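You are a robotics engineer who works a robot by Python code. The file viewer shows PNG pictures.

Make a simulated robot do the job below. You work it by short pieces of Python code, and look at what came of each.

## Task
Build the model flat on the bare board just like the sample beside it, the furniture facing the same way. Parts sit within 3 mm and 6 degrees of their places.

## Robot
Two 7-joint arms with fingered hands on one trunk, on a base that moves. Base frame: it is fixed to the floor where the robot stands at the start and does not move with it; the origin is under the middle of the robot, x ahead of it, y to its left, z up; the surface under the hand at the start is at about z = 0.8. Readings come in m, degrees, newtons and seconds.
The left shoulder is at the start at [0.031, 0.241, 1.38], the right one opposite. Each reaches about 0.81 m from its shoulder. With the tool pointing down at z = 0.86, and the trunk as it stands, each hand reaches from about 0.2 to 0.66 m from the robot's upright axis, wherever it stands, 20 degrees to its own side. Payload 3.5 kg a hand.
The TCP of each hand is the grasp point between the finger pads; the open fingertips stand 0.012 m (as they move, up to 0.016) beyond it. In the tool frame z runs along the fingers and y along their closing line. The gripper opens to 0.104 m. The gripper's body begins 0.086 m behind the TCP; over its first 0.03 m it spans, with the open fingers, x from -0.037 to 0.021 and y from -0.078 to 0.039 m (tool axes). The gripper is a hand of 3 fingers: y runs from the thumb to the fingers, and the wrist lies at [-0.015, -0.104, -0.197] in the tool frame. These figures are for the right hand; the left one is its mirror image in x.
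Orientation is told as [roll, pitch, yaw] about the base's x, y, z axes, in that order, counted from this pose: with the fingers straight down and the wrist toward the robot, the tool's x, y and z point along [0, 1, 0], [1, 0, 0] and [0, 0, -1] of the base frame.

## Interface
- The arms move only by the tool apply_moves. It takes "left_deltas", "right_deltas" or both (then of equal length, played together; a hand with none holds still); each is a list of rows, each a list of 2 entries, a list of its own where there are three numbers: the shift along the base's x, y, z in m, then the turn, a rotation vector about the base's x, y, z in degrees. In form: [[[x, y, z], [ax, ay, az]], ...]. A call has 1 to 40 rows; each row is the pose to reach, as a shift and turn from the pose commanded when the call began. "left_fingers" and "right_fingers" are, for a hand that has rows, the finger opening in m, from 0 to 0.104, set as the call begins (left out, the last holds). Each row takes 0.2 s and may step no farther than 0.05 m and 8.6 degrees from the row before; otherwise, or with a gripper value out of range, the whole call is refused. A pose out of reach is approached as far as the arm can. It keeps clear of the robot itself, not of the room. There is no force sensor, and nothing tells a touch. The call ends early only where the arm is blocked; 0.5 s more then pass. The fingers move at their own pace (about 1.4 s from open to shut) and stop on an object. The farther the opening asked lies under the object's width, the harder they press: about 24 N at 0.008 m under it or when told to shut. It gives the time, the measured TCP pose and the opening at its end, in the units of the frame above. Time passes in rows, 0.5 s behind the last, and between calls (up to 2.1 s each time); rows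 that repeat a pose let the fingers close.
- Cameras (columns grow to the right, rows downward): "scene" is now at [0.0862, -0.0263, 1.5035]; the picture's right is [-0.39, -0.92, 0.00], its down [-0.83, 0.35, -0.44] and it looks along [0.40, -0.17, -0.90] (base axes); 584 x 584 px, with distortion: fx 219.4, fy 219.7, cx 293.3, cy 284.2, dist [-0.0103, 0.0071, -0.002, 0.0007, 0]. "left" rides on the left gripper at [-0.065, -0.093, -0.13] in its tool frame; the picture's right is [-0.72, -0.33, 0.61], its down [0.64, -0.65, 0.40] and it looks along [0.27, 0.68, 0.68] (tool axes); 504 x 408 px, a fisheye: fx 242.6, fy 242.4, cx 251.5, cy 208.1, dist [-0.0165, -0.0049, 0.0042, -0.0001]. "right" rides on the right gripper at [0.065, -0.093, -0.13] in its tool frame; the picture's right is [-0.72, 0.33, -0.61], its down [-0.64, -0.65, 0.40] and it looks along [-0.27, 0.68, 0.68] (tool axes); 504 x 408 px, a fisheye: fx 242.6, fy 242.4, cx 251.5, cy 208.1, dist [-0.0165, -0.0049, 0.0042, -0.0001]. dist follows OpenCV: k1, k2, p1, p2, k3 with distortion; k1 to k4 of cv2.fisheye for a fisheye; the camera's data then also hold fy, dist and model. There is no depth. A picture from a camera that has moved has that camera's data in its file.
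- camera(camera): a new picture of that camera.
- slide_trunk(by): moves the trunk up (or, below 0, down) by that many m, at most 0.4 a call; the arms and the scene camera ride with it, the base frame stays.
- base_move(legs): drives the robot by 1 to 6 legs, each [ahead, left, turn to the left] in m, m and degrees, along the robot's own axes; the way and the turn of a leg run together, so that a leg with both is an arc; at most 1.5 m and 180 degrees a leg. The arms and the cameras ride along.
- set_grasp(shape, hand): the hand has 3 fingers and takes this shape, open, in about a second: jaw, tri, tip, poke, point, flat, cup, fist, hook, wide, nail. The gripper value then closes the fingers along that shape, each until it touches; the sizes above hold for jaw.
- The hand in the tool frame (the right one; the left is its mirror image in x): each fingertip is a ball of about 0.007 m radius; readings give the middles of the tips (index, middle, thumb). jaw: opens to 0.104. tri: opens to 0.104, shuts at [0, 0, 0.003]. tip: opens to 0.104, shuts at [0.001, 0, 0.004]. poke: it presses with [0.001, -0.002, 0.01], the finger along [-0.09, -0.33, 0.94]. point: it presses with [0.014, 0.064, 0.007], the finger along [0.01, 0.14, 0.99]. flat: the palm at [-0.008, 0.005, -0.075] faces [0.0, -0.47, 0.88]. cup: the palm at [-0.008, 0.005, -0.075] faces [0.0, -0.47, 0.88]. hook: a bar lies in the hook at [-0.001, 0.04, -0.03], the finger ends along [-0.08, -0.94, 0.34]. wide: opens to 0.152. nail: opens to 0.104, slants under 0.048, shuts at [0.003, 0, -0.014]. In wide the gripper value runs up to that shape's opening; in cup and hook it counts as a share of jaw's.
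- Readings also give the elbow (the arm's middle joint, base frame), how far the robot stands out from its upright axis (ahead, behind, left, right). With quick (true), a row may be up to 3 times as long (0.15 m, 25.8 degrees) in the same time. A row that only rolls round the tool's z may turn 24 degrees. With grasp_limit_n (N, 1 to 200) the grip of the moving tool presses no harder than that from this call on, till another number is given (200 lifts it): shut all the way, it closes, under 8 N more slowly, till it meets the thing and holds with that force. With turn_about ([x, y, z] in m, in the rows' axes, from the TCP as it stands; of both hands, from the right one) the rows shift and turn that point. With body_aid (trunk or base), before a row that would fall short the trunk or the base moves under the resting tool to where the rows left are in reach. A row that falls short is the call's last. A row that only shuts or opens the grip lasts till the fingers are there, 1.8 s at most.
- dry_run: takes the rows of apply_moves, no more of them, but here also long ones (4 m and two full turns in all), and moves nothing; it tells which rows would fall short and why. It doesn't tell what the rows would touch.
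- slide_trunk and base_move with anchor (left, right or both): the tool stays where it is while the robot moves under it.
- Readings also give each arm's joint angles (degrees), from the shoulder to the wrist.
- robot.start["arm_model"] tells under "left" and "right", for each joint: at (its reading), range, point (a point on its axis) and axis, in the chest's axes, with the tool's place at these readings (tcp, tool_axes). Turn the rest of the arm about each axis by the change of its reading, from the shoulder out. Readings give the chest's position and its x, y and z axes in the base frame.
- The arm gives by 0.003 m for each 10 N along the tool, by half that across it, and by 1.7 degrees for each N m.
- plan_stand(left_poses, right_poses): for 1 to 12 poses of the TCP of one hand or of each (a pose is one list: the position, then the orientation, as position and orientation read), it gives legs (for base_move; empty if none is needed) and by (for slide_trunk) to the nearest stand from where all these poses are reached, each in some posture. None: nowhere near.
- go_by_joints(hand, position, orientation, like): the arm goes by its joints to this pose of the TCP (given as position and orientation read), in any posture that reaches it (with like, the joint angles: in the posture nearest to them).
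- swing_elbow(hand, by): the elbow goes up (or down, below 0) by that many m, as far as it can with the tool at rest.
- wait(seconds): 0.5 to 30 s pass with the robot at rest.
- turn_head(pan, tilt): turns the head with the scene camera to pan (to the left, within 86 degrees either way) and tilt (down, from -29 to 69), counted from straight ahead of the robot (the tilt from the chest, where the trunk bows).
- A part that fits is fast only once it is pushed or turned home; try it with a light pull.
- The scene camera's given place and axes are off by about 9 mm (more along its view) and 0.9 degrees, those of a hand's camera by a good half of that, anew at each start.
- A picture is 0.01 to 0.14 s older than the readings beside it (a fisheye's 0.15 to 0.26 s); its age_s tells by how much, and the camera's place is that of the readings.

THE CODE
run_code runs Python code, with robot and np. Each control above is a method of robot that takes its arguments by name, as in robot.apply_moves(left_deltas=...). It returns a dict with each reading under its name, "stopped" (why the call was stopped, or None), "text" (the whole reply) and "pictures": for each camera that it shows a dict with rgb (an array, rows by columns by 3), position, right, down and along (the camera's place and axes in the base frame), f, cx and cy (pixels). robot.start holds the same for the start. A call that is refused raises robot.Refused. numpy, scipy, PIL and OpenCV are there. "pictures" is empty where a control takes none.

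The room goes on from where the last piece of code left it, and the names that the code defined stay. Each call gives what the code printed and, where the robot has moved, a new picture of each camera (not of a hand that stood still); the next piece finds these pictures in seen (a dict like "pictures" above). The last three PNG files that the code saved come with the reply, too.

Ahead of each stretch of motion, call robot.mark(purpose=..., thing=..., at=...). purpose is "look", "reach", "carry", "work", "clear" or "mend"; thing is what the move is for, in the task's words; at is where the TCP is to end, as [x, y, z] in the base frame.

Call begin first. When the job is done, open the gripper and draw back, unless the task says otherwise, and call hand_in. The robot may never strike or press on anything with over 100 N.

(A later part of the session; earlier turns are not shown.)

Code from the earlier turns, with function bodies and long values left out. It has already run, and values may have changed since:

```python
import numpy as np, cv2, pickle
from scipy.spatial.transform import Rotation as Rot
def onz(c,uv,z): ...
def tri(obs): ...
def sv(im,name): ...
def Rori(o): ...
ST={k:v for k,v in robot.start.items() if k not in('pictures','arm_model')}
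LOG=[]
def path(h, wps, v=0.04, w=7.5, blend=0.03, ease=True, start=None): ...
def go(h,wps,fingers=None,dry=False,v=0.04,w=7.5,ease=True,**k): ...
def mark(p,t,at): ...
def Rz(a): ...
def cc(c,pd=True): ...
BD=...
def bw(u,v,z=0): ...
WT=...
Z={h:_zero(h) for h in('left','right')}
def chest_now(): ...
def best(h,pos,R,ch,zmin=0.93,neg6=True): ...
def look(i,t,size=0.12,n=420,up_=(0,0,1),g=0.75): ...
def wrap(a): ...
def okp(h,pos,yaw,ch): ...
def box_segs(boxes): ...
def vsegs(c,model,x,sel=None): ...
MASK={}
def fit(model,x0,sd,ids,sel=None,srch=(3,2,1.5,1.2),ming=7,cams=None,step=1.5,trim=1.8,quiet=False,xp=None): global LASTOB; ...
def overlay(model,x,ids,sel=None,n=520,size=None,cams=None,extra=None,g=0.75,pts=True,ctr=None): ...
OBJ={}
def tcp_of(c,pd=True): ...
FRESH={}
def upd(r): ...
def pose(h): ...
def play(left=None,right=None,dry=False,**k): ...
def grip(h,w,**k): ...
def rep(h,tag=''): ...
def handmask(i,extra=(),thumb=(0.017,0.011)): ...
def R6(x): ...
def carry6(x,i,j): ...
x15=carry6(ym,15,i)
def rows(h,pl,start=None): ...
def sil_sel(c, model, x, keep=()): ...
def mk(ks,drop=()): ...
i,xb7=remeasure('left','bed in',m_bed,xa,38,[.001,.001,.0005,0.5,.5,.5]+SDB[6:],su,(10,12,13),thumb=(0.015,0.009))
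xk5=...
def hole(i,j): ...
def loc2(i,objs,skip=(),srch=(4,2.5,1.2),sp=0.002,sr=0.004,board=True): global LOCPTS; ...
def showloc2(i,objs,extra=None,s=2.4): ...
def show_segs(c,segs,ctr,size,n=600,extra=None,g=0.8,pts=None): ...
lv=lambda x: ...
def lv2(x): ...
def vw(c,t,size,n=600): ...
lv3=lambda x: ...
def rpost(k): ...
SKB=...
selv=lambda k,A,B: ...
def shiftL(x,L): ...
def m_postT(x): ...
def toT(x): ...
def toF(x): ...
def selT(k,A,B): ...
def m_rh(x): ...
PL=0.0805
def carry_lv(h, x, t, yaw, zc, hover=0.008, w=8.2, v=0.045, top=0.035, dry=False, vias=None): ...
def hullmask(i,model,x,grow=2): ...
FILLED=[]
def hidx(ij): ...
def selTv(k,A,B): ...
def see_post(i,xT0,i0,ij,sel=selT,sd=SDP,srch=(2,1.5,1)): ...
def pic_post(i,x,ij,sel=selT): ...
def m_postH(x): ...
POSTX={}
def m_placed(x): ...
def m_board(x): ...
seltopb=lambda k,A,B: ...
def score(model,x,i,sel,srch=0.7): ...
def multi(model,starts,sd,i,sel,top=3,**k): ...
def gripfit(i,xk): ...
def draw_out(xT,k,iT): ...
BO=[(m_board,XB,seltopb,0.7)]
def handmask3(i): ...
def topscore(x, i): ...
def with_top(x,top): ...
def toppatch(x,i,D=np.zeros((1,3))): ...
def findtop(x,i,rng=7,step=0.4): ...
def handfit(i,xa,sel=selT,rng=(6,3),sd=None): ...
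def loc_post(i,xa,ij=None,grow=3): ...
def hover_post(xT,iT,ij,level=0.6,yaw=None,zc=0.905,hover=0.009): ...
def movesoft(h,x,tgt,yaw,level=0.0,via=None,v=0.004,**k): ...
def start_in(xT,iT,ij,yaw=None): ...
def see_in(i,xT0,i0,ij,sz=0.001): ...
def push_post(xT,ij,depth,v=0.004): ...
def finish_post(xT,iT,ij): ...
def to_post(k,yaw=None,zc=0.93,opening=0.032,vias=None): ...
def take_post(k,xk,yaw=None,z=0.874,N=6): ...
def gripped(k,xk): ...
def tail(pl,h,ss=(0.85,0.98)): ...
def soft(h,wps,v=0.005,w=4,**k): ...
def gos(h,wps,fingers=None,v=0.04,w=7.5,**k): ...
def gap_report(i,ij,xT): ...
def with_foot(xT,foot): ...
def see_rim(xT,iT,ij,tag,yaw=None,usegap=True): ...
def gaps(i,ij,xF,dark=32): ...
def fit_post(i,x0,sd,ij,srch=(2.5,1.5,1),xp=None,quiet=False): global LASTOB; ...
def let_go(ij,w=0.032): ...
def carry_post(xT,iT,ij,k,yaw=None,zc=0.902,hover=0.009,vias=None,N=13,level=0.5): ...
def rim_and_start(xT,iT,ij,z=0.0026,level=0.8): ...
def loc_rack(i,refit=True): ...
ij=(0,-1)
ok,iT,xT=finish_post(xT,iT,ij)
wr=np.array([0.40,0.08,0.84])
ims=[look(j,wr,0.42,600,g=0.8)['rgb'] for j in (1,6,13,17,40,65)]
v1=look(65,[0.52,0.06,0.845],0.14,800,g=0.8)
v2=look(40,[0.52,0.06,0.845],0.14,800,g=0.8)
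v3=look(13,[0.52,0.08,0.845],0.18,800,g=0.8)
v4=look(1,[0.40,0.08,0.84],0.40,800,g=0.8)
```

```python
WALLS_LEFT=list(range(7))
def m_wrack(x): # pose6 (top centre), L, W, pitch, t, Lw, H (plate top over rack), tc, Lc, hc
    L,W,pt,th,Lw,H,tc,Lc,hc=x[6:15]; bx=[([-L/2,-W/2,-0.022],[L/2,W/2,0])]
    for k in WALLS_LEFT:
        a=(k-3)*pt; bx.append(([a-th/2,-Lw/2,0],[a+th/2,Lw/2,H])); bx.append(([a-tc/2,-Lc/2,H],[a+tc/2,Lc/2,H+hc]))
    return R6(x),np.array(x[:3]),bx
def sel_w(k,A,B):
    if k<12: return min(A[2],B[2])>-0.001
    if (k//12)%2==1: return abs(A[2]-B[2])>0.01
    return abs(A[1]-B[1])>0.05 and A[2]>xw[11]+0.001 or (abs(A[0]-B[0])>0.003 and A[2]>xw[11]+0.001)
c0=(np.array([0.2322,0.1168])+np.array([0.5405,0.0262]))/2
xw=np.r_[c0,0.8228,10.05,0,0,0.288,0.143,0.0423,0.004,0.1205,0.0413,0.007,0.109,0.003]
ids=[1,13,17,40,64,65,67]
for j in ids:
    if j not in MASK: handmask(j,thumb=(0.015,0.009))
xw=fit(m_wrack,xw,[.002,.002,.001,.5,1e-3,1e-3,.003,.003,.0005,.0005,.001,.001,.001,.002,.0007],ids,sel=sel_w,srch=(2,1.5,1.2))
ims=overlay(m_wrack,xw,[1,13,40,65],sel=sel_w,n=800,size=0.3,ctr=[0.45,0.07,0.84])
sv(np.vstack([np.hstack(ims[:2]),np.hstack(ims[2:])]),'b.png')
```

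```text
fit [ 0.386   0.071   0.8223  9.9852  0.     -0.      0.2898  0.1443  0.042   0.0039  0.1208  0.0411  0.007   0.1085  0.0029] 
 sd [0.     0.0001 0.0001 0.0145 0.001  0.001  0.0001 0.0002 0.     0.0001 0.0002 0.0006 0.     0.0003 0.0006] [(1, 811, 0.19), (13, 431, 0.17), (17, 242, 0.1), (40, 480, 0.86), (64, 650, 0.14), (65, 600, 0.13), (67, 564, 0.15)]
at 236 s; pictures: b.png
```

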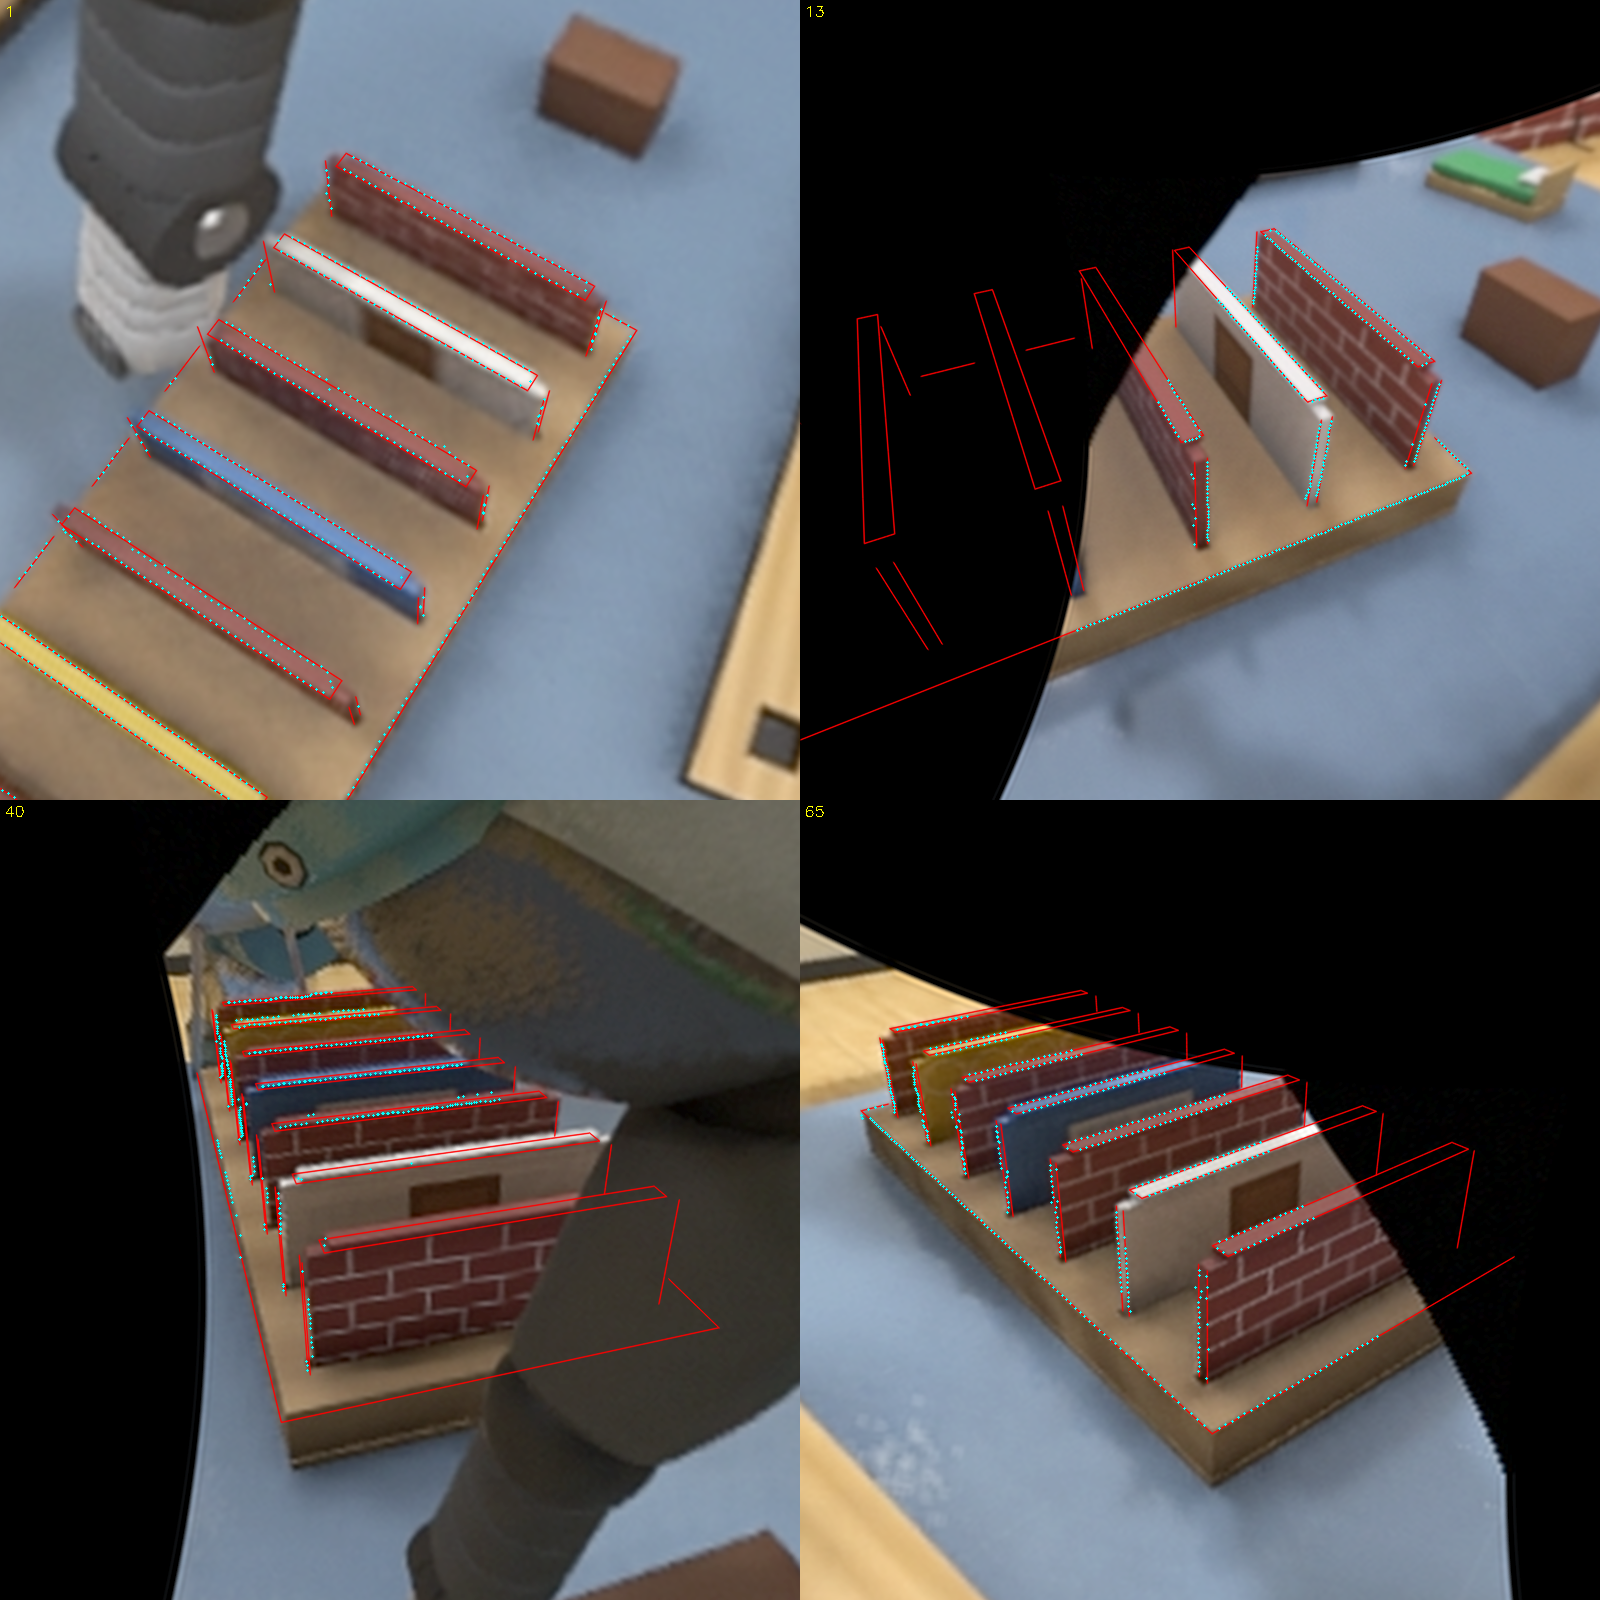

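```python
def rwall(k): return xw[:3]+Rz(xw[3])@np.array([(k-3)*xw[8],0,0])
P=BD[4]
WT={'W1':(-P/2,P,0),'W2':(P/2,P,0),'W3':(P,P/2,90),'W4':(P,-P/2,90),'W5':(P/2,0,0),'W6':(0,-P/2,90),'W7':(P/2,-P,0)}
ch=chest_now()
def table(ch):
    for k in range(7): print(k,rwall(k).round(3),{yw:[round(okp('left',rwall(k)*[1,1,0]+[0,0,z],yw,ch)) for z in(0.858,0.96)] for yw in(10,-170)})
    for n,(u,v,a) in WT.items(): print(n,bw(u,v).round(3),{yw:[round(okp('left',bw(u,v)*[1,1,0]+[0,0,z],yw,ch)) for z in(0.873,0.96)] for yw in((19,-161) if a else(-71,109))})
table(ch)
print([ (n,o['x'].round(4)) for n,o in OBJ.items()])
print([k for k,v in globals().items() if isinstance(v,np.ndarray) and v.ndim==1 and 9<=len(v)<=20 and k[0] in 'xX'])
```

```text
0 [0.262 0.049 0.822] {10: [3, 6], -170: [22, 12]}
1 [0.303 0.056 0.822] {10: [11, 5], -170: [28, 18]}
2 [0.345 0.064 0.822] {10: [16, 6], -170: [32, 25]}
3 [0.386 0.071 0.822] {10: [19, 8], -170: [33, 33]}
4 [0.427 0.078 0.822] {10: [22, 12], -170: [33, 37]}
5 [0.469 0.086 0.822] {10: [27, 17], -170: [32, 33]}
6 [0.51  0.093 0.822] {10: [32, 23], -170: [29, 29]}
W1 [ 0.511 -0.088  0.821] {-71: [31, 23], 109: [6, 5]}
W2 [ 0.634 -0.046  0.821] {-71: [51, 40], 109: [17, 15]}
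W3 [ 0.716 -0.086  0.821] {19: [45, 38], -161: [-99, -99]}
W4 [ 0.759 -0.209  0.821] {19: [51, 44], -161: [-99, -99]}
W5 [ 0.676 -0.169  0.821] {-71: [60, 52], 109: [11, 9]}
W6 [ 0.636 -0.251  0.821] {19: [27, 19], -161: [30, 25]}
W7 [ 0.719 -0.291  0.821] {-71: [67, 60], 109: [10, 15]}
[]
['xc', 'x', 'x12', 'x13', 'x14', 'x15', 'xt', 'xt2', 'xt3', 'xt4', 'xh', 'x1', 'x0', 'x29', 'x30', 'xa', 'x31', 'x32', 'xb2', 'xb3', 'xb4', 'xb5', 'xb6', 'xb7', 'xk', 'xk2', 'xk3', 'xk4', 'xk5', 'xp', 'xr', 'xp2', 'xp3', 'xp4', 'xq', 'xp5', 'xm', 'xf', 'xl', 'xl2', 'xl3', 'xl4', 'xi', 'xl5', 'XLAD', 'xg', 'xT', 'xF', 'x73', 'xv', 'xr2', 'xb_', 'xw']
at 236 s; pictures: none, as the robot has not moved
```

```python
print(best('left',rwall(0)*[1,1,0]+[0,0,0.858],[0,0,10],ch)[2].round(),best('left',rwall(1)*[1,1,0]+[0,0,0.96],[0,0,10],ch)[2].round(),Z['left']['rng'].T)
poses=[(rwall(k)*[1,1,0]+[0,0,z],10) for k in (0,1,3,6) for z in(0.858,0.94)]+[(bw(u,v)*[1,1,0]+[0,0,z],19 if a else -71) for u,v,a in WT.values() for z in(0.873,0.955)]
out=[]
for dx in (0,-0.025,-0.05,-0.075):
    for dy in (0.04,0,-0.04,-0.08):
        c_=(ch[0]+[dx,dy,0],ch[1]); m=[okp('left',p,yw,c_) for p,yw in poses]; print(dx,dy,round(min(m)),np.round(m).astype(int).tolist())
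print(xk5.round(4) if 'xk5' in globals() else '', x15.round(4), xb7.round(4))
```

```text
[   3.  -11.  126.  127.   51. -112.  -69.] [ -20.   -6.  111.  139.   68. -107.  -33.] [[ -66.  -23. -147.    2. -164. -115. -172.]
 [ 170.  147.  147.  144.  164.  115.  172.]]
0 0.04 -99 [9, -99, 9, -99, 12, 2, 25, 17, 26, 18, 54, 45, 43, 36, 48, 42, 57, 50, 29, 22, 69, 61]
0 0 3 [3, 7, 11, 7, 19, 10, 32, 24, 31, 24, 51, 40, 45, 38, 51, 44, 60, 53, 27, 19, 67, 60]
0 -0.04 13 [13, 13, 16, 15, 26, 19, 41, 33, 33, 29, 49, 38, 48, 41, 54, 47, 57, 54, 25, 17, 64, 60]
0 -0.08 16 [17, 19, 21, 23, 30, 28, 43, 40, 31, 27, 45, 36, 52, 45, 55, 48, 53, 51, 24, 16, 61, 57]
-0.025 0.04 -99 [9, -99, 9, -99, 13, 3, 28, 20, 30, 23, 54, 51, 50, 43, 51, 44, 63, 57, 35, 27, 60, 61]
-0.025 0 6 [7, 6, 13, 6, 20, 11, 36, 27, 35, 28, 50, 47, 52, 45, 53, 47, 59, 54, 32, 25, 62, 59]
-0.025 -0.04 14 [14, 14, 17, 15, 28, 20, 43, 36, 34, 33, 47, 43, 55, 47, 55, 49, 56, 51, 30, 23, 60, 57]
-0.025 -0.08 19 [19, 21, 22, 24, 33, 29, 44, 38, 34, 31, 32, 39, 59, 51, 60, 52, 52, 48, 30, 22, 55, 55]
-0.05 0.04 -99 [8, -99, 9, -99, 14, 5, 32, 24, 35, 28, 53, 49, 57, 50, 52, 46, 59, 57, 39, 33, 37, 57]
-0.05 0 5 [10, 5, 16, 6, 22, 13, 39, 31, 40, 33, 49, 46, 59, 52, 56, 48, 56, 54, 38, 30, 38, 58]
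-0.05 -0.04 13 [15, 13, 20, 15, 29, 21, 45, 37, 37, 37, 36, 42, 62, 54, 58, 50, 52, 50, 36, 29, 36, 56]
-0.05 -0.08 13 [20, 22, 25, 24, 36, 30, 47, 39, 36, 35, 13, 32, 66, 58, 61, 53, 38, 47, 35, 28, 32, 52]
-0.075 0.04 -99 [7, -99, 9, -99, 16, 7, 36, 28, 41, 34, 52, 47, 60, 53, 50, 49, 48, 53, 40, 37, 13, 32]
-0.075 0 5 [13, 5, 16, 7, 23, 15, 43, 35, 43, 39, 35, 44, 65, 56, 54, 51, 40, 51, 42, 37, 14, 33]
-0.075 -0.04 13 [17, 13, 23, 15, 31, 23, 48, 39, 40, 40, 16, 35, 68, 59, 56, 53, 29, 48, 42, 35, 13, 32]
-0.075 -0.08 -99 [22, 22, 27, 24, 39, 32, 48, 39, 39, 37, -99, 13, 68, 63, 54, 56, 16, 35, 41, 34, 8, 27]
[   0.6812   -0.0923    0.8334 -162.4153   -0.3623   -2.5549    0.028     0.052     0.0405] [ 0.5255 -0.1274  0.8154 19.1122 -0.3298 -0.047   0.0842  0.0303  0.0448  0.0017] [  0.6976  -0.2306   0.8189 109.5282  -0.2113   0.2094   0.09     0.044    0.01     0.02     0.0021   0.0352   0.004 ]
at 236 s; pictures: none, as the robot has not moved
```

```python
p_,R_=pose('left'); mark('clear','post',p_*[1,1,0]+[0,0,0.925])
go('left',[(p_*[1,1,0]+[0,0,0.905],None,0.02),(p_*[1,1,0]+[-0.005,0.012,0.925],None,0.03)])
mark('reach','brick wall',rwall(6)*[1,1,0]+[0,0,0.886])
upd(robot.set_grasp(shape='jaw',hand='left')); FRESH.pop('left',None)
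JAW=np.array([0.0015,-0.0004,0])
def to_wall(k,yaw,name,zc=0.925,opening=0.018,vias=None,lift=None,hz=0.886):
    p_,R_=pose('left'); g=rwall(k)*[1,1,0]-Rori([0,0,yaw])@JAW
    d=(g-p_)*[1,1,0]; u=d/np.linalg.norm(d)
    wp=([(p_*[1,1,0]+[0,0,lift],None,0.02),(p_*[1,1,0]+[0,0,zc]+u*0.03,None)] if lift else [])+(vias or [])+[(g+[0,0,zc-0.005]-u*0.035,[0,0,yaw]),(g+[0,0,hz+0.016],None),(g+[0,0,hz],None,0.014)]
    r=go('left',wp+[(g+[0,0,0.858],None)],dry=True,w=8.2,v=0.045)
    if not r['text'].startswith('every'): print(r['text'][:700]); return None
    mark('reach',name,g+[0,0,hz]); gos('left',wp,w=8.2,v=0.045,fingers=opening,grasp_limit_n=14)
    return rep('left','over wall %d'%k)
i=to_wall(6,xw[3],'brick wall')
if i:
    handmask(i,thumb=(0.015,0.009)); WR=[(m_wrack,xw,sel_w,0.6)]
    loc2(i,WR,skip=SKB+tuple(hidx(q) for q in FILLED),board=False); sv(showloc2(i,WR),'a.png'); print(ST['left_fingertips'])
```

```text
["left joints allow a turn about the tool's z of: [160.0, -110.0]"]
DRY: every row is in reach
["left joints allow a turn about the tool's z of: [360.0, -140.0]"]
pic 135 over wall 6 tcp [0.5124 0.0928 0.8867] [-0.16  0.1  10.07] read [0.5109, 0.0913, 0.888] [-0.2, 0.2, 9.9] gap 0.0184 elbow [0.227, 0.1073, 1.2996] q [66.1, 123.0, -112.7, 114.9, 16.0, -15.6, 88.5] t 240.9
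loc2 135 n 0 382 med 0.18 out 56 tcp [0.5129 0.0902 0.8878] [ 0.06  0.1  10.  ] vs given [ 0.5 -2.5  1.1] [ 0.23  0.01 -0.07]
[[-0.0052, 0.0162, 0.0029], [0.011, 0.0159, 0.0038], [-0.0001, -0.017, 0.0025]]
at 241 s; pictures: scene, left, a.png
```

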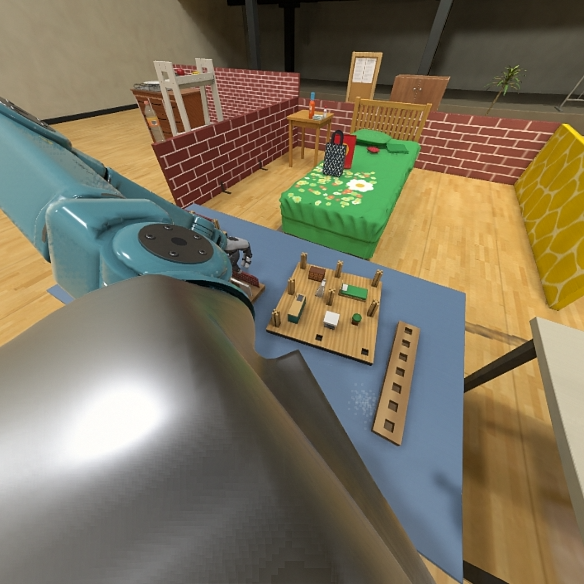

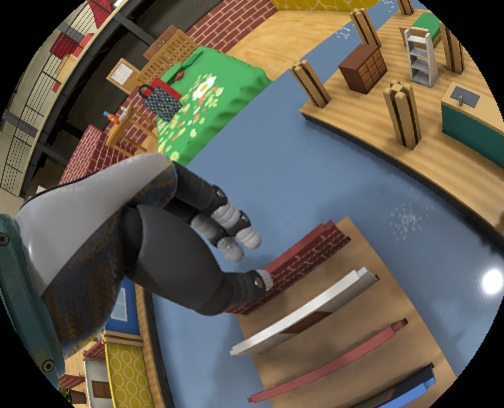

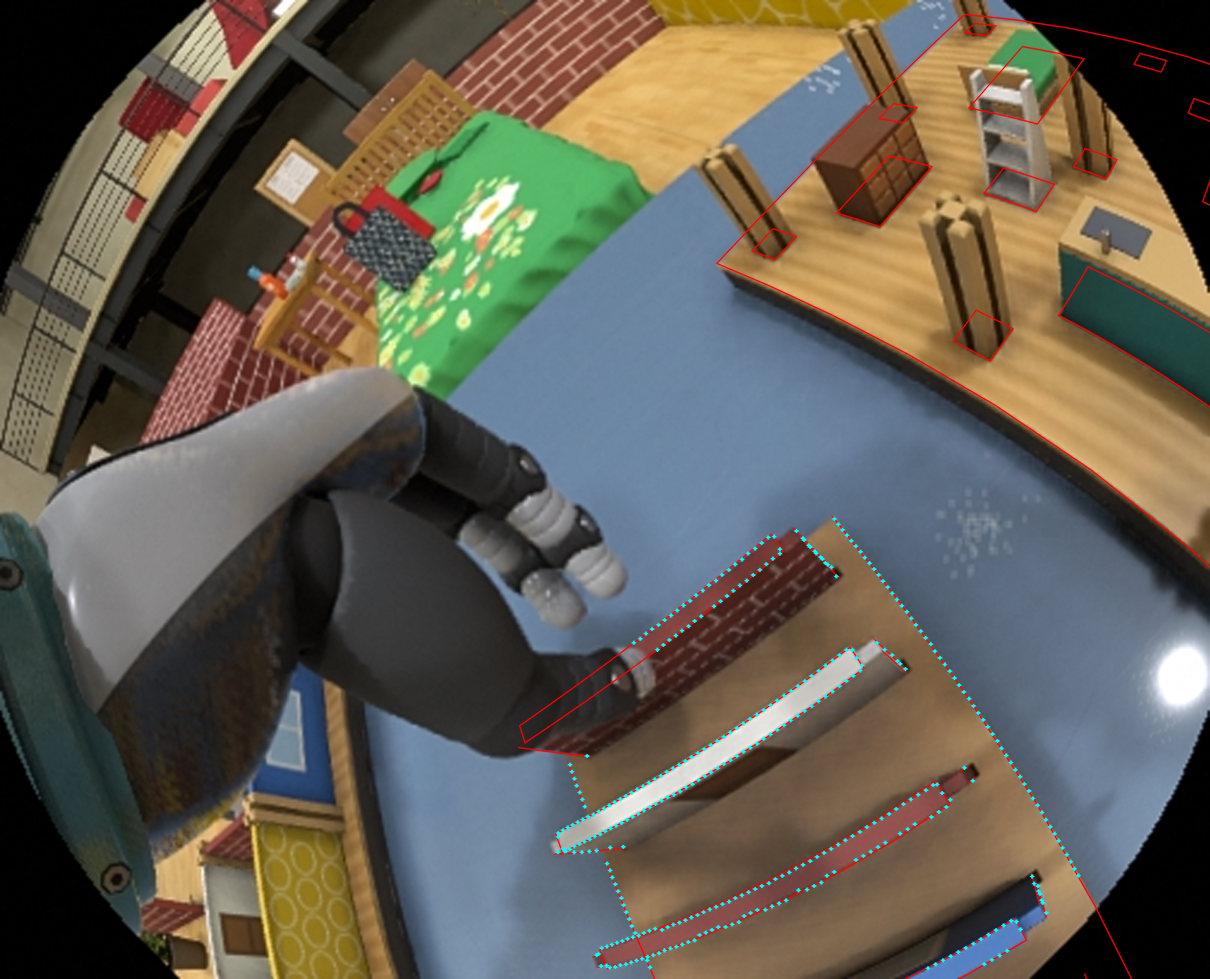

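```python
selPv=lambda k,A,B:k>=12 and abs(A[2]-B[2])>0.01 and max(abs(A[0]),abs(A[1]))>0.0089
def PO(w=0.35): return [(m_postH,POSTX[q],selPv,w) for q in FILLED]
SKA=SKB+tuple(hidx(q) for q in FILLED)
for q in FILLED: POSTX[q]=np.r_[hole(*q)+[0,0,0.065],BD[3],0,0,0.018,0.0046,PL,0.008]
i=135; loc2(i,BO+PO(),skip=SKA)
xw2=fit(m_wrack,xw,[.002,.002,.001,.5,1e-3,1e-3,.003,.003,.0005,.0005,.001,.001,.001,.002,.0007],[1,13,17,64,65,67,135],sel=sel_w,srch=(2,1.5,1.2))
def m_wall(x): # pose6 at the top centre of the cap, x along the wall; Lw, t, H (whole), Lc, tc, hc
    Lw,th,H,Lc,tc,hc=x[6:12]; return R6(x),np.array(x[:3]),[([-Lw/2,-th/2,-H],[Lw/2,th/2,-hc]),([-Lc/2,-tc/2,-hc],[Lc/2,tc/2,0])]
def wall0(k,xw,yaw): return np.r_[xw[:3]+Rz(xw[3])@np.array([(k-3)*xw[8],0,0])+[0,0,xw[11]+xw[14]],yaw+90,0,0,xw[10],xw[9],xw[11]+xw[14],xw[13],xw[12],xw[14]]
sel_all=lambda k,A,B:True
ims=[]
for k in (6,5):
    x=wall0(k,xw2,xw2[3]); c=cc(135)
    e=x[:3]+R6(x)@[-0.052,0,-0.012]; ims.append(overlay(m_wall,x,[135],n=700,size=0.05,ctr=e,pts=False)[0]); ims.append(look(135,e,0.05,700,up_=(0.01,0,1))['rgb'])
sv(np.vstack([np.hstack(ims[:2]),np.hstack(ims[2:])]),'b.png')
```

```text
loc2 135 n 0 403 med 0.12 out 12 tcp [0.513  0.0905 0.888 ] [-0.18 -0.06  9.81] vs given [ 0.6 -2.3  1.3] [-0.01 -0.16 -0.26]
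fit [ 0.386   0.0713  0.822   9.8621  0.0001 -0.0003  0.2894  0.1442  0.0421  0.0008  0.1234  0.0414  0.0069  0.108   0.003 ] 
 sd [0.     0.     0.0001 0.0121 0.001  0.001  0.0001 0.0001 0.     0.0001 0.0001 0.0006 0.     0.0001 0.0006] [(1, 855, 0.14), (13, 421, 0.27), (17, 237, 0.11), (64, 674, 0.17), (65, 621, 0.17), (67, 598, 0.17), (135, 709, 0.17)]
at 241 s; pictures: b.png
```

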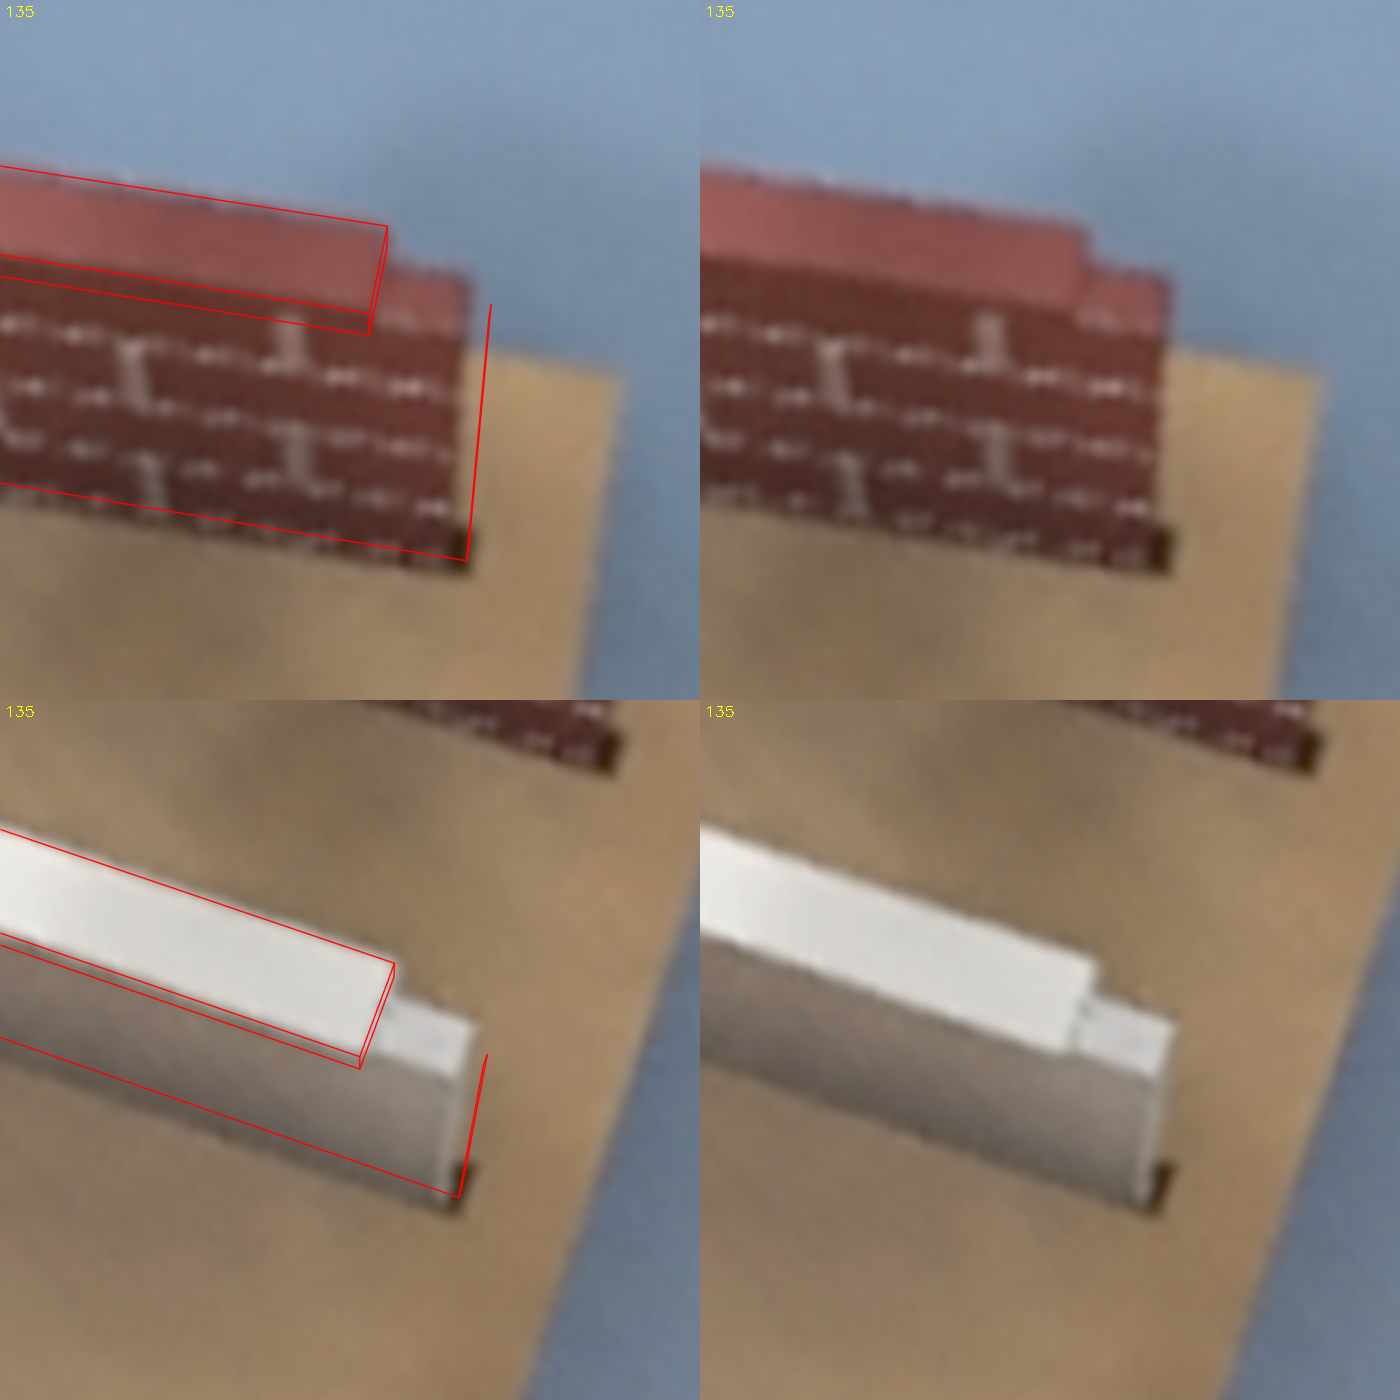

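```python
def wall_sel(c,x,bottom=False):
    ok=sil_sel(c,m_wall,x); S=box_segs(m_wall(x)[2]); ks=set()
    for k,(A,B) in enumerate(S):
        zt=-x[11] if k<12 else 0
        top=abs(A[2]-zt)<1e-6 and abs(B[2]-zt)<1e-6; vert=abs(A[2]-B[2])>0.01; bot=k<12 and max(A[2],B[2])<-0.02
        if top or (vert and k in ok) or (bot and bottom and k in ok): ks.add(k)
    return mk(ks)
ims=[]
for k in (5,4,6):
    x=wall0(k,xw,xw2[3]); x[6]=0.1203; x[7]=0.004; x[9]=0.108; s=wall_sel(cc(135),x)
    x=fit(m_wall,x,[.001,.001,.0003,.5,1,.3,.001,.0003,1e-5,.001,.0003,.0003],[135],sel=s,srch=(1.5,1,1),trim=1,step=1,ming=5)
    print(((x[:3]-wall0(k,xw,xw2[3])[:3])*1000).round(2))
    ims.append(overlay(m_wall,x,[135],sel=s,n=600,size=0.05,ctr=x[:3]+R6(x)@[-0.052,0,-0.012])[0]); ims.append(overlay(m_wall,x,[135],sel=s,n=600,size=0.05,ctr=x[:3]+R6(x)@[0.052,0,-0.012])[0])
sv(np.vstack([np.hstack(ims[0::2]),np.hstack(ims[1::2])]),'b.png')
```

```text
fit [ 0.469   0.0857  0.8664 99.7875 -0.3376 -0.1753  0.1204  0.0038  0.044   0.108   0.0069  0.0028] 
 sd [0.0001 0.0002 0.0003 0.0847 0.2907 0.245  0.0003 0.0002 0.     0.0004 0.     0.0002] [(135, 346, 0.07)]
[0.27 0.16 0.01]
fit [  0.4275   0.0783   0.8662 100.2571   0.7992   0.016    0.1197   0.004    0.044    0.1071   0.0061   0.0029] 
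 sd [0.     0.0002 0.0003 0.0383 0.5945 0.2994 0.0005 0.0003 0.     0.0005 0.     0.0002] [(135, 307, 0.18)]
[ 0.13  0.01 -0.14]
fit [ 0.5105  0.0927  0.8664 99.9882  0.1003  0.0306  0.1202  0.004   0.044   0.1083  0.0067  0.0029] 
 sd [0.0002 0.0003 0.0003 0.1824 0.2999 0.2861 0.0005 0.0003 0.     0.0006 0.0001 0.0003] [(135, 161, 0.08)]
[ 0.33 -0.09  0.01]
at 241 s; pictures: b.png
```

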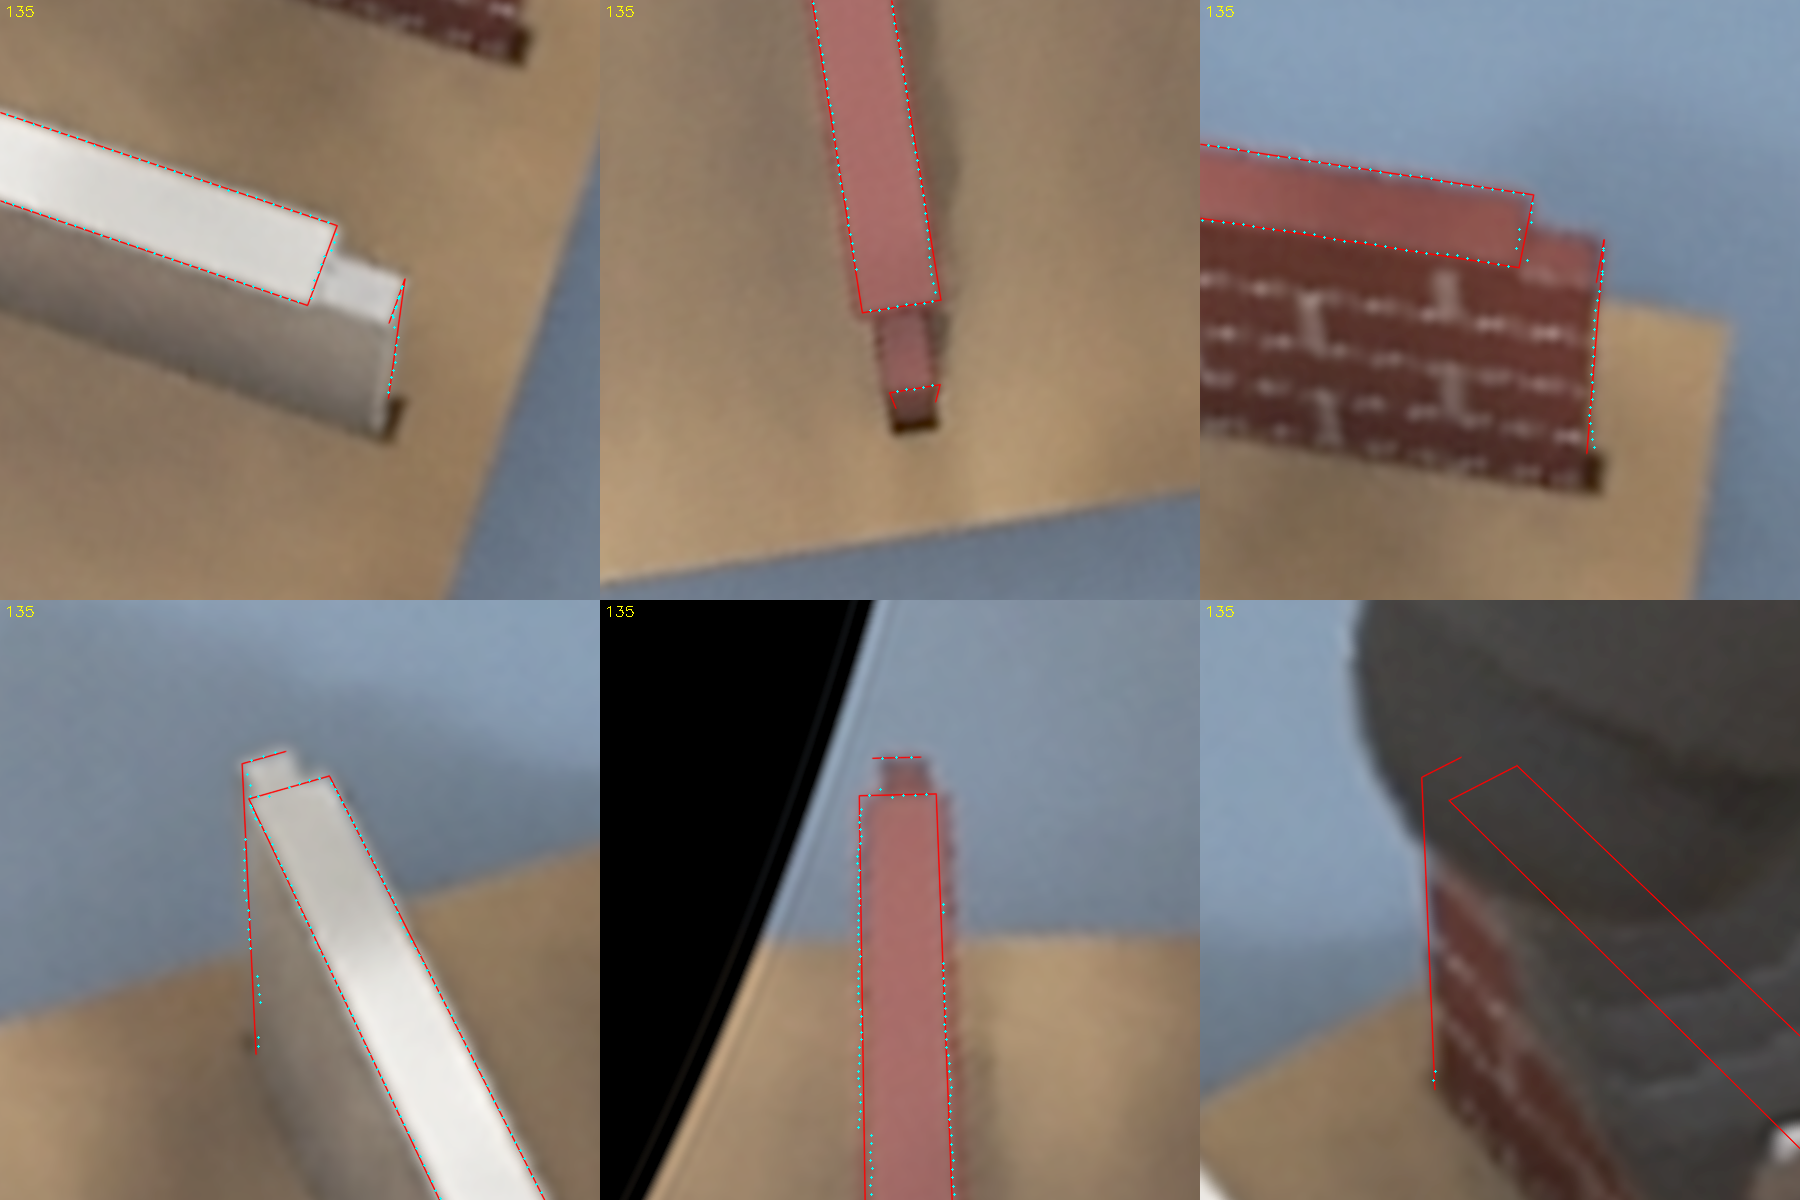

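```python
xw[:4]=xw2[:4]; xw[2]=0.8223; xw[6:9]=xw2[6:9]; xw[9]=0.004; xw[10]=0.1203; xw[11]=0.0411; xw[12]=0.007; xw[13]=0.108; xw[14]=0.003
def sel_w(k,A,B):
    if k<12: return min(A[2],B[2])>-0.001
    if (k//12)%2==1: return False
    return min(A[2],B[2])>xw[11]+0.001
WR=[(m_wrack,xw,sel_w,0.6)]
SDW=[.001,.001,.0002,.7,2,.7]+[1e-6]*6
def see_rack_wall(i,k,yaw):
    handmask(i,thumb=(0.015,0.009)); x=wall0(k,xw,yaw); s=wall_sel(cc(i),x)
    x2=fit(m_wall,x,SDW,[i],sel=s,srch=(2,1.5,1),trim=1,step=1,ming=5,quiet=True); print(' wall',k,'off',((x2[:3]-x[:3])*1000).round(2),(x2[3:6]-x[3:6]).round(2)); return x2
def take_wall(k,x,yaw,name,N=14):
    g=x[:3]-Rori([0,0,yaw])@JAW-[0,0,0.008]
    mark('reach',name,g); gos('left',[(g+[0,0,0.02],[0,0,yaw]),(g,None)],v=0.011,fingers=0.014)
    i=rep('left','around wall'); handmask(i,thumb=(0.015,0.009)); loc2(i,WR+BO+PO(),skip=SKA)
    p_,R_=tcp_of(i); e=R_.T@(x[:3]-p_)-JAW; print(' wall off the jaw',(e*1000).round(2),ST['left_fingertips'])
    if abs(e[1])>0.0016: return None
    grip('left',0.0,grasp_limit_n=N); WALLS_LEFT.remove(k)
    i=rep('left','wall gripped'); hm=handmask(i,thumb=(0.015,0.009)).copy(); MASK[i]=hm|hullmask(i,m_wall,x,5); loc2(i,WR+BO+PO(),skip=SKA); MASK[i]=hm
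    s=wall_sel(cc(i),x); x2=fit(m_wall,x,[.002,.002,.0003,1.5,3,1.5]+[1e-6]*6,[i],sel=s,srch=(3,2,1.5,1),trim=1,step=1,ming=5,quiet=True)
    p_,R_=tcp_of(i); print(' gripped: moved',((x2[:3]-x[:3])*1000).round(2),(x2[3:6]-x[3:6]).round(2),'in tool',(R_.T@(x2[:3]-p_)*1000).round(1),ST['left_fingertips'])
    sv(overlay(m_wall,x2,[i],sel=s,n=800,size=0.14)[0],'a.png'); return i,x2
x=see_rack_wall(135,6,xw[3])
res=take_wall(6,x,xw[3],'brick wall')
if res: iW,xW=res
```

```text
wall 6 off [ 0.2  -0.11 -0.14] [-0.05 -0.27  1.05]
["left joints allow a turn about the tool's z of: [360.0, -140.0]"]
pic 136 around wall tcp [0.5102 0.0921 0.8555] [-0.14  0.03  9.89] read [0.5103, 0.0932, 0.8557] [-0.1, 0.2, 9.9] gap 0.0127 elbow [0.2252, 0.1116, 1.2673] q [75.3, 120.7, -122.0, 111.5, 11.1, -16.4, 89.8] t 242.2
loc2 136 n 0 711 med 0.13 out 93 tcp [0.5108 0.0912 0.8567] [-0.03 -0.11  9.91] vs given [ 0.6 -0.9  1.2] [ 0.11 -0.14  0.02]
 wall off the jaw [ 0.11  0.44 -9.54] [[-0.0057, 0.0142, 0.0053], [0.0114, 0.0143, 0.0046], [0.0004, -0.0151, 0.0037]]
["left joints allow a turn about the tool's z of: [360.0, -140.0]"]
pic 137 wall gripped tcp [0.5102 0.092  0.8555] [-0.14  0.03  9.91] read [0.5103, 0.0932, 0.8557] [-0.1, 0.2, 9.9] gap 0.0028 elbow [0.2252, 0.1116, 1.2673] q [75.3, 120.7, -122.0, 111.6, 11.1, -16.4, 89.8] t 243.4
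loc2 137 n 0 689 med 0.13 out 93 tcp [0.5108 0.0912 0.8567] [-0.07 -0.09  9.92] vs given [ 0.6 -0.8  1.2] [ 0.07 -0.12  0.02]
 gripped: moved [ 1.17  0.17 -0.02] [0.25 0.74 1.4 ] in tool [ 1.6  1.2 -9.6] [[-0.0064, 0.0057, 0.0037], [0.01, 0.0069, 0.0025], [0.0002, -0.0067, 0.0023]]
at 243 s; pictures: scene, left, a.png
```

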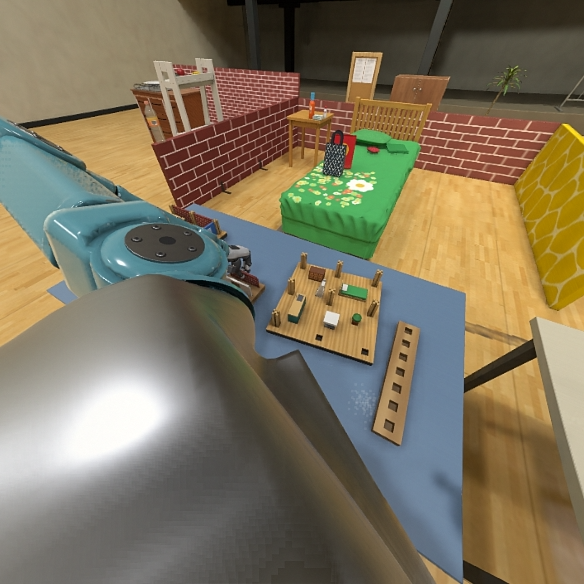

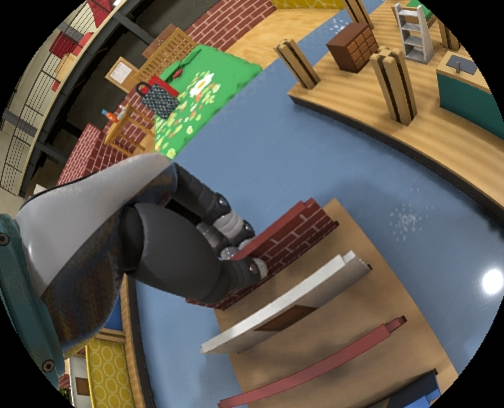

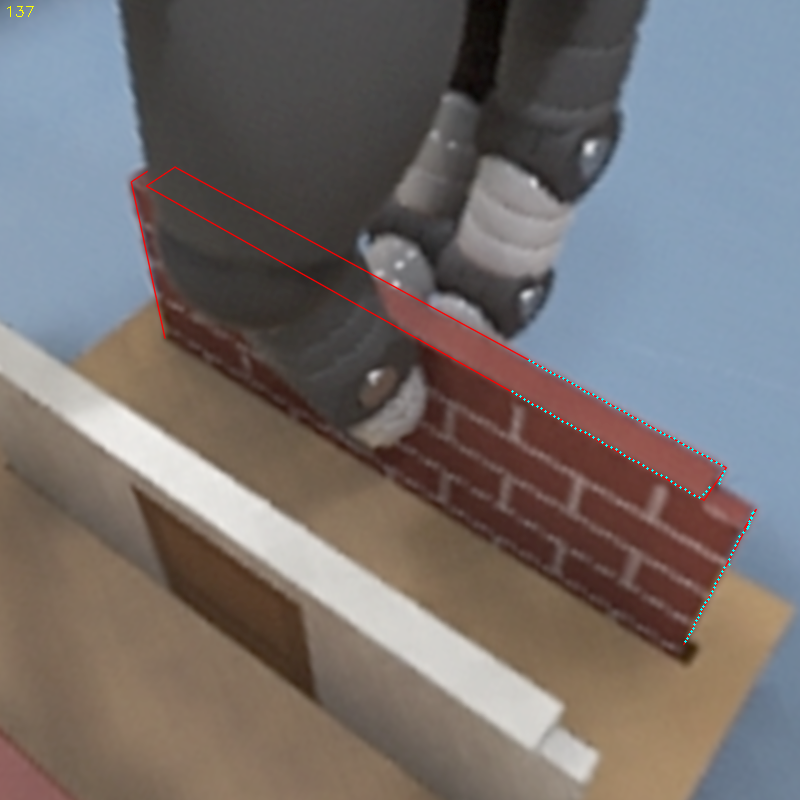

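```python
WH=0.062; PT=0.065
def wtarget(n):
    u,v,a=WT[n]; return bw(u,v),BD[3]+a
def wbot(x): return x[:3]-R6(x)[:,2]*x[8]
def werr(x,n):
    t,yw=wtarget(n); Rw=Rz(yw); R=R6(x); b=wbot(x); o=[]
    for s in(-1,1): o.append(Rw.T@(b+R[:,0]*s*x[6]/2-t)-[s*x[6]/2,0,PT])
    tl=np.degrees(Rw.T@R[:,2])
    print(' near foot',(o[0]*1000).round(2),'far foot',(o[1]*1000).round(2),'yaw %.2f'%wrap(x[3]-yw),'lean along %.2f across %.2f'%(tl[0],tl[1])); return np.array(o)
def footpose(x): y=x.copy(); y[:3]=wbot(x); return y
def carry_wall(x,n,name,zc=0.902,hover=0.009,vias=None,level=0.0,zlift=None):
    t,yw=wtarget(n); p_,R_=pose('left'); x=x.copy(); x[8]=WH; x[4:6]*=level; x=footpose(x)
    D=Rz(wrap(yw-x[3]))@Rot.from_rotvec([-x[4],-x[5],0],degrees=True).as_matrix(); f=lambda q:np.array(q)+D@(p_-x[:3])
    d=(t-x[:3])*[1,1,0]; u=d/np.linalg.norm(d); dz=zc-x[2]; zl=(zlift or 0.875)-x[2]
    wp=[(p_+[0,0,0.02],None,0.010),(p_+[0,0,zl],None,0.035),(p_+[0,0,dz]+u*0.04,None)]+(vias or [])+[(f(t*[1,1,0]+[0,0,zc+0.006]-u*0.02),D@R_),(f(t*[1,1,0]+[0,0,zc+0.002]),None,0.03),(f(t+[0,0,PT+hover]),None,0.012)]
    r=go('left',wp+[(f(t+[0,0,0.03]),None),(f(t-[0,0,0.003]),None)],dry=True,w=8.2,v=0.045)
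    if not r['text'].startswith('every'): print(r['text'][:700]); return None
    mark('carry',name,f(t+[0,0,PT+hover])); 
    play(left=rows('left',tail(path('left',wp,w=8.2,v=0.045),'left',(0.85,0.98))))
    return rep('left','wall over posts')
xW[4:6]=0.5*xW[4:6]; xW[8]=WH
i=carry_wall(xW,'W7','brick wall',hover=0.012)
if i:
    xa=carry6(xW,iW,i); hm=handmask(i,thumb=(0.015,0.009)).copy(); MASK[i]=hm|hullmask(i,m_wall,xa,5); loc2(i,BO+PO(),skip=SKA)
    xa=carry6(xW,iW,i); werr(xa,'W7'); sv(showloc2(i,BO+PO(),extra=vsegs(cc(i),m_wall,xa)),'a.png')
    sv(np.hstack([overlay(m_wall,xa,[i],n=800,size=0.15,pts=False)[0],look(i,xa[:3]-[0,0,0.03],0.15,800,up_=(0.01,0,1))['rgb']]),'b.png')
```

```text
DRY: every row is in reach
["left joints allow a turn about the tool's z of: [40.0, -120.0]"]
pic 138 wall over posts tcp [ 0.717  -0.2908  0.9501] [  0.1   -0.11 -70.8 ] read [0.7178, -0.2902, 0.9502] [0.1, 0.1, -70.8] gap 0.0013 elbow [0.5096, -0.109, 1.3422] q [-52.5, 141.3, 8.6, 84.1, 21.0, 26.8, 82.8] t 247.7
loc2 138 n 26 240 med 0.07 out 7 tcp [ 0.7164 -0.2904  0.9501] [  0.05  -0.06 -70.79] vs given [-0.6  0.4 -0. ] [-0.05  0.05  0.01]
 near foot [ 0.36  1.59 11.25] far foot [ 0.35  2.12 12.44] yaw 0.25 lean along -0.56 across -1.20
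at 248 s; pictures: scene, left, a.png, b.png
```

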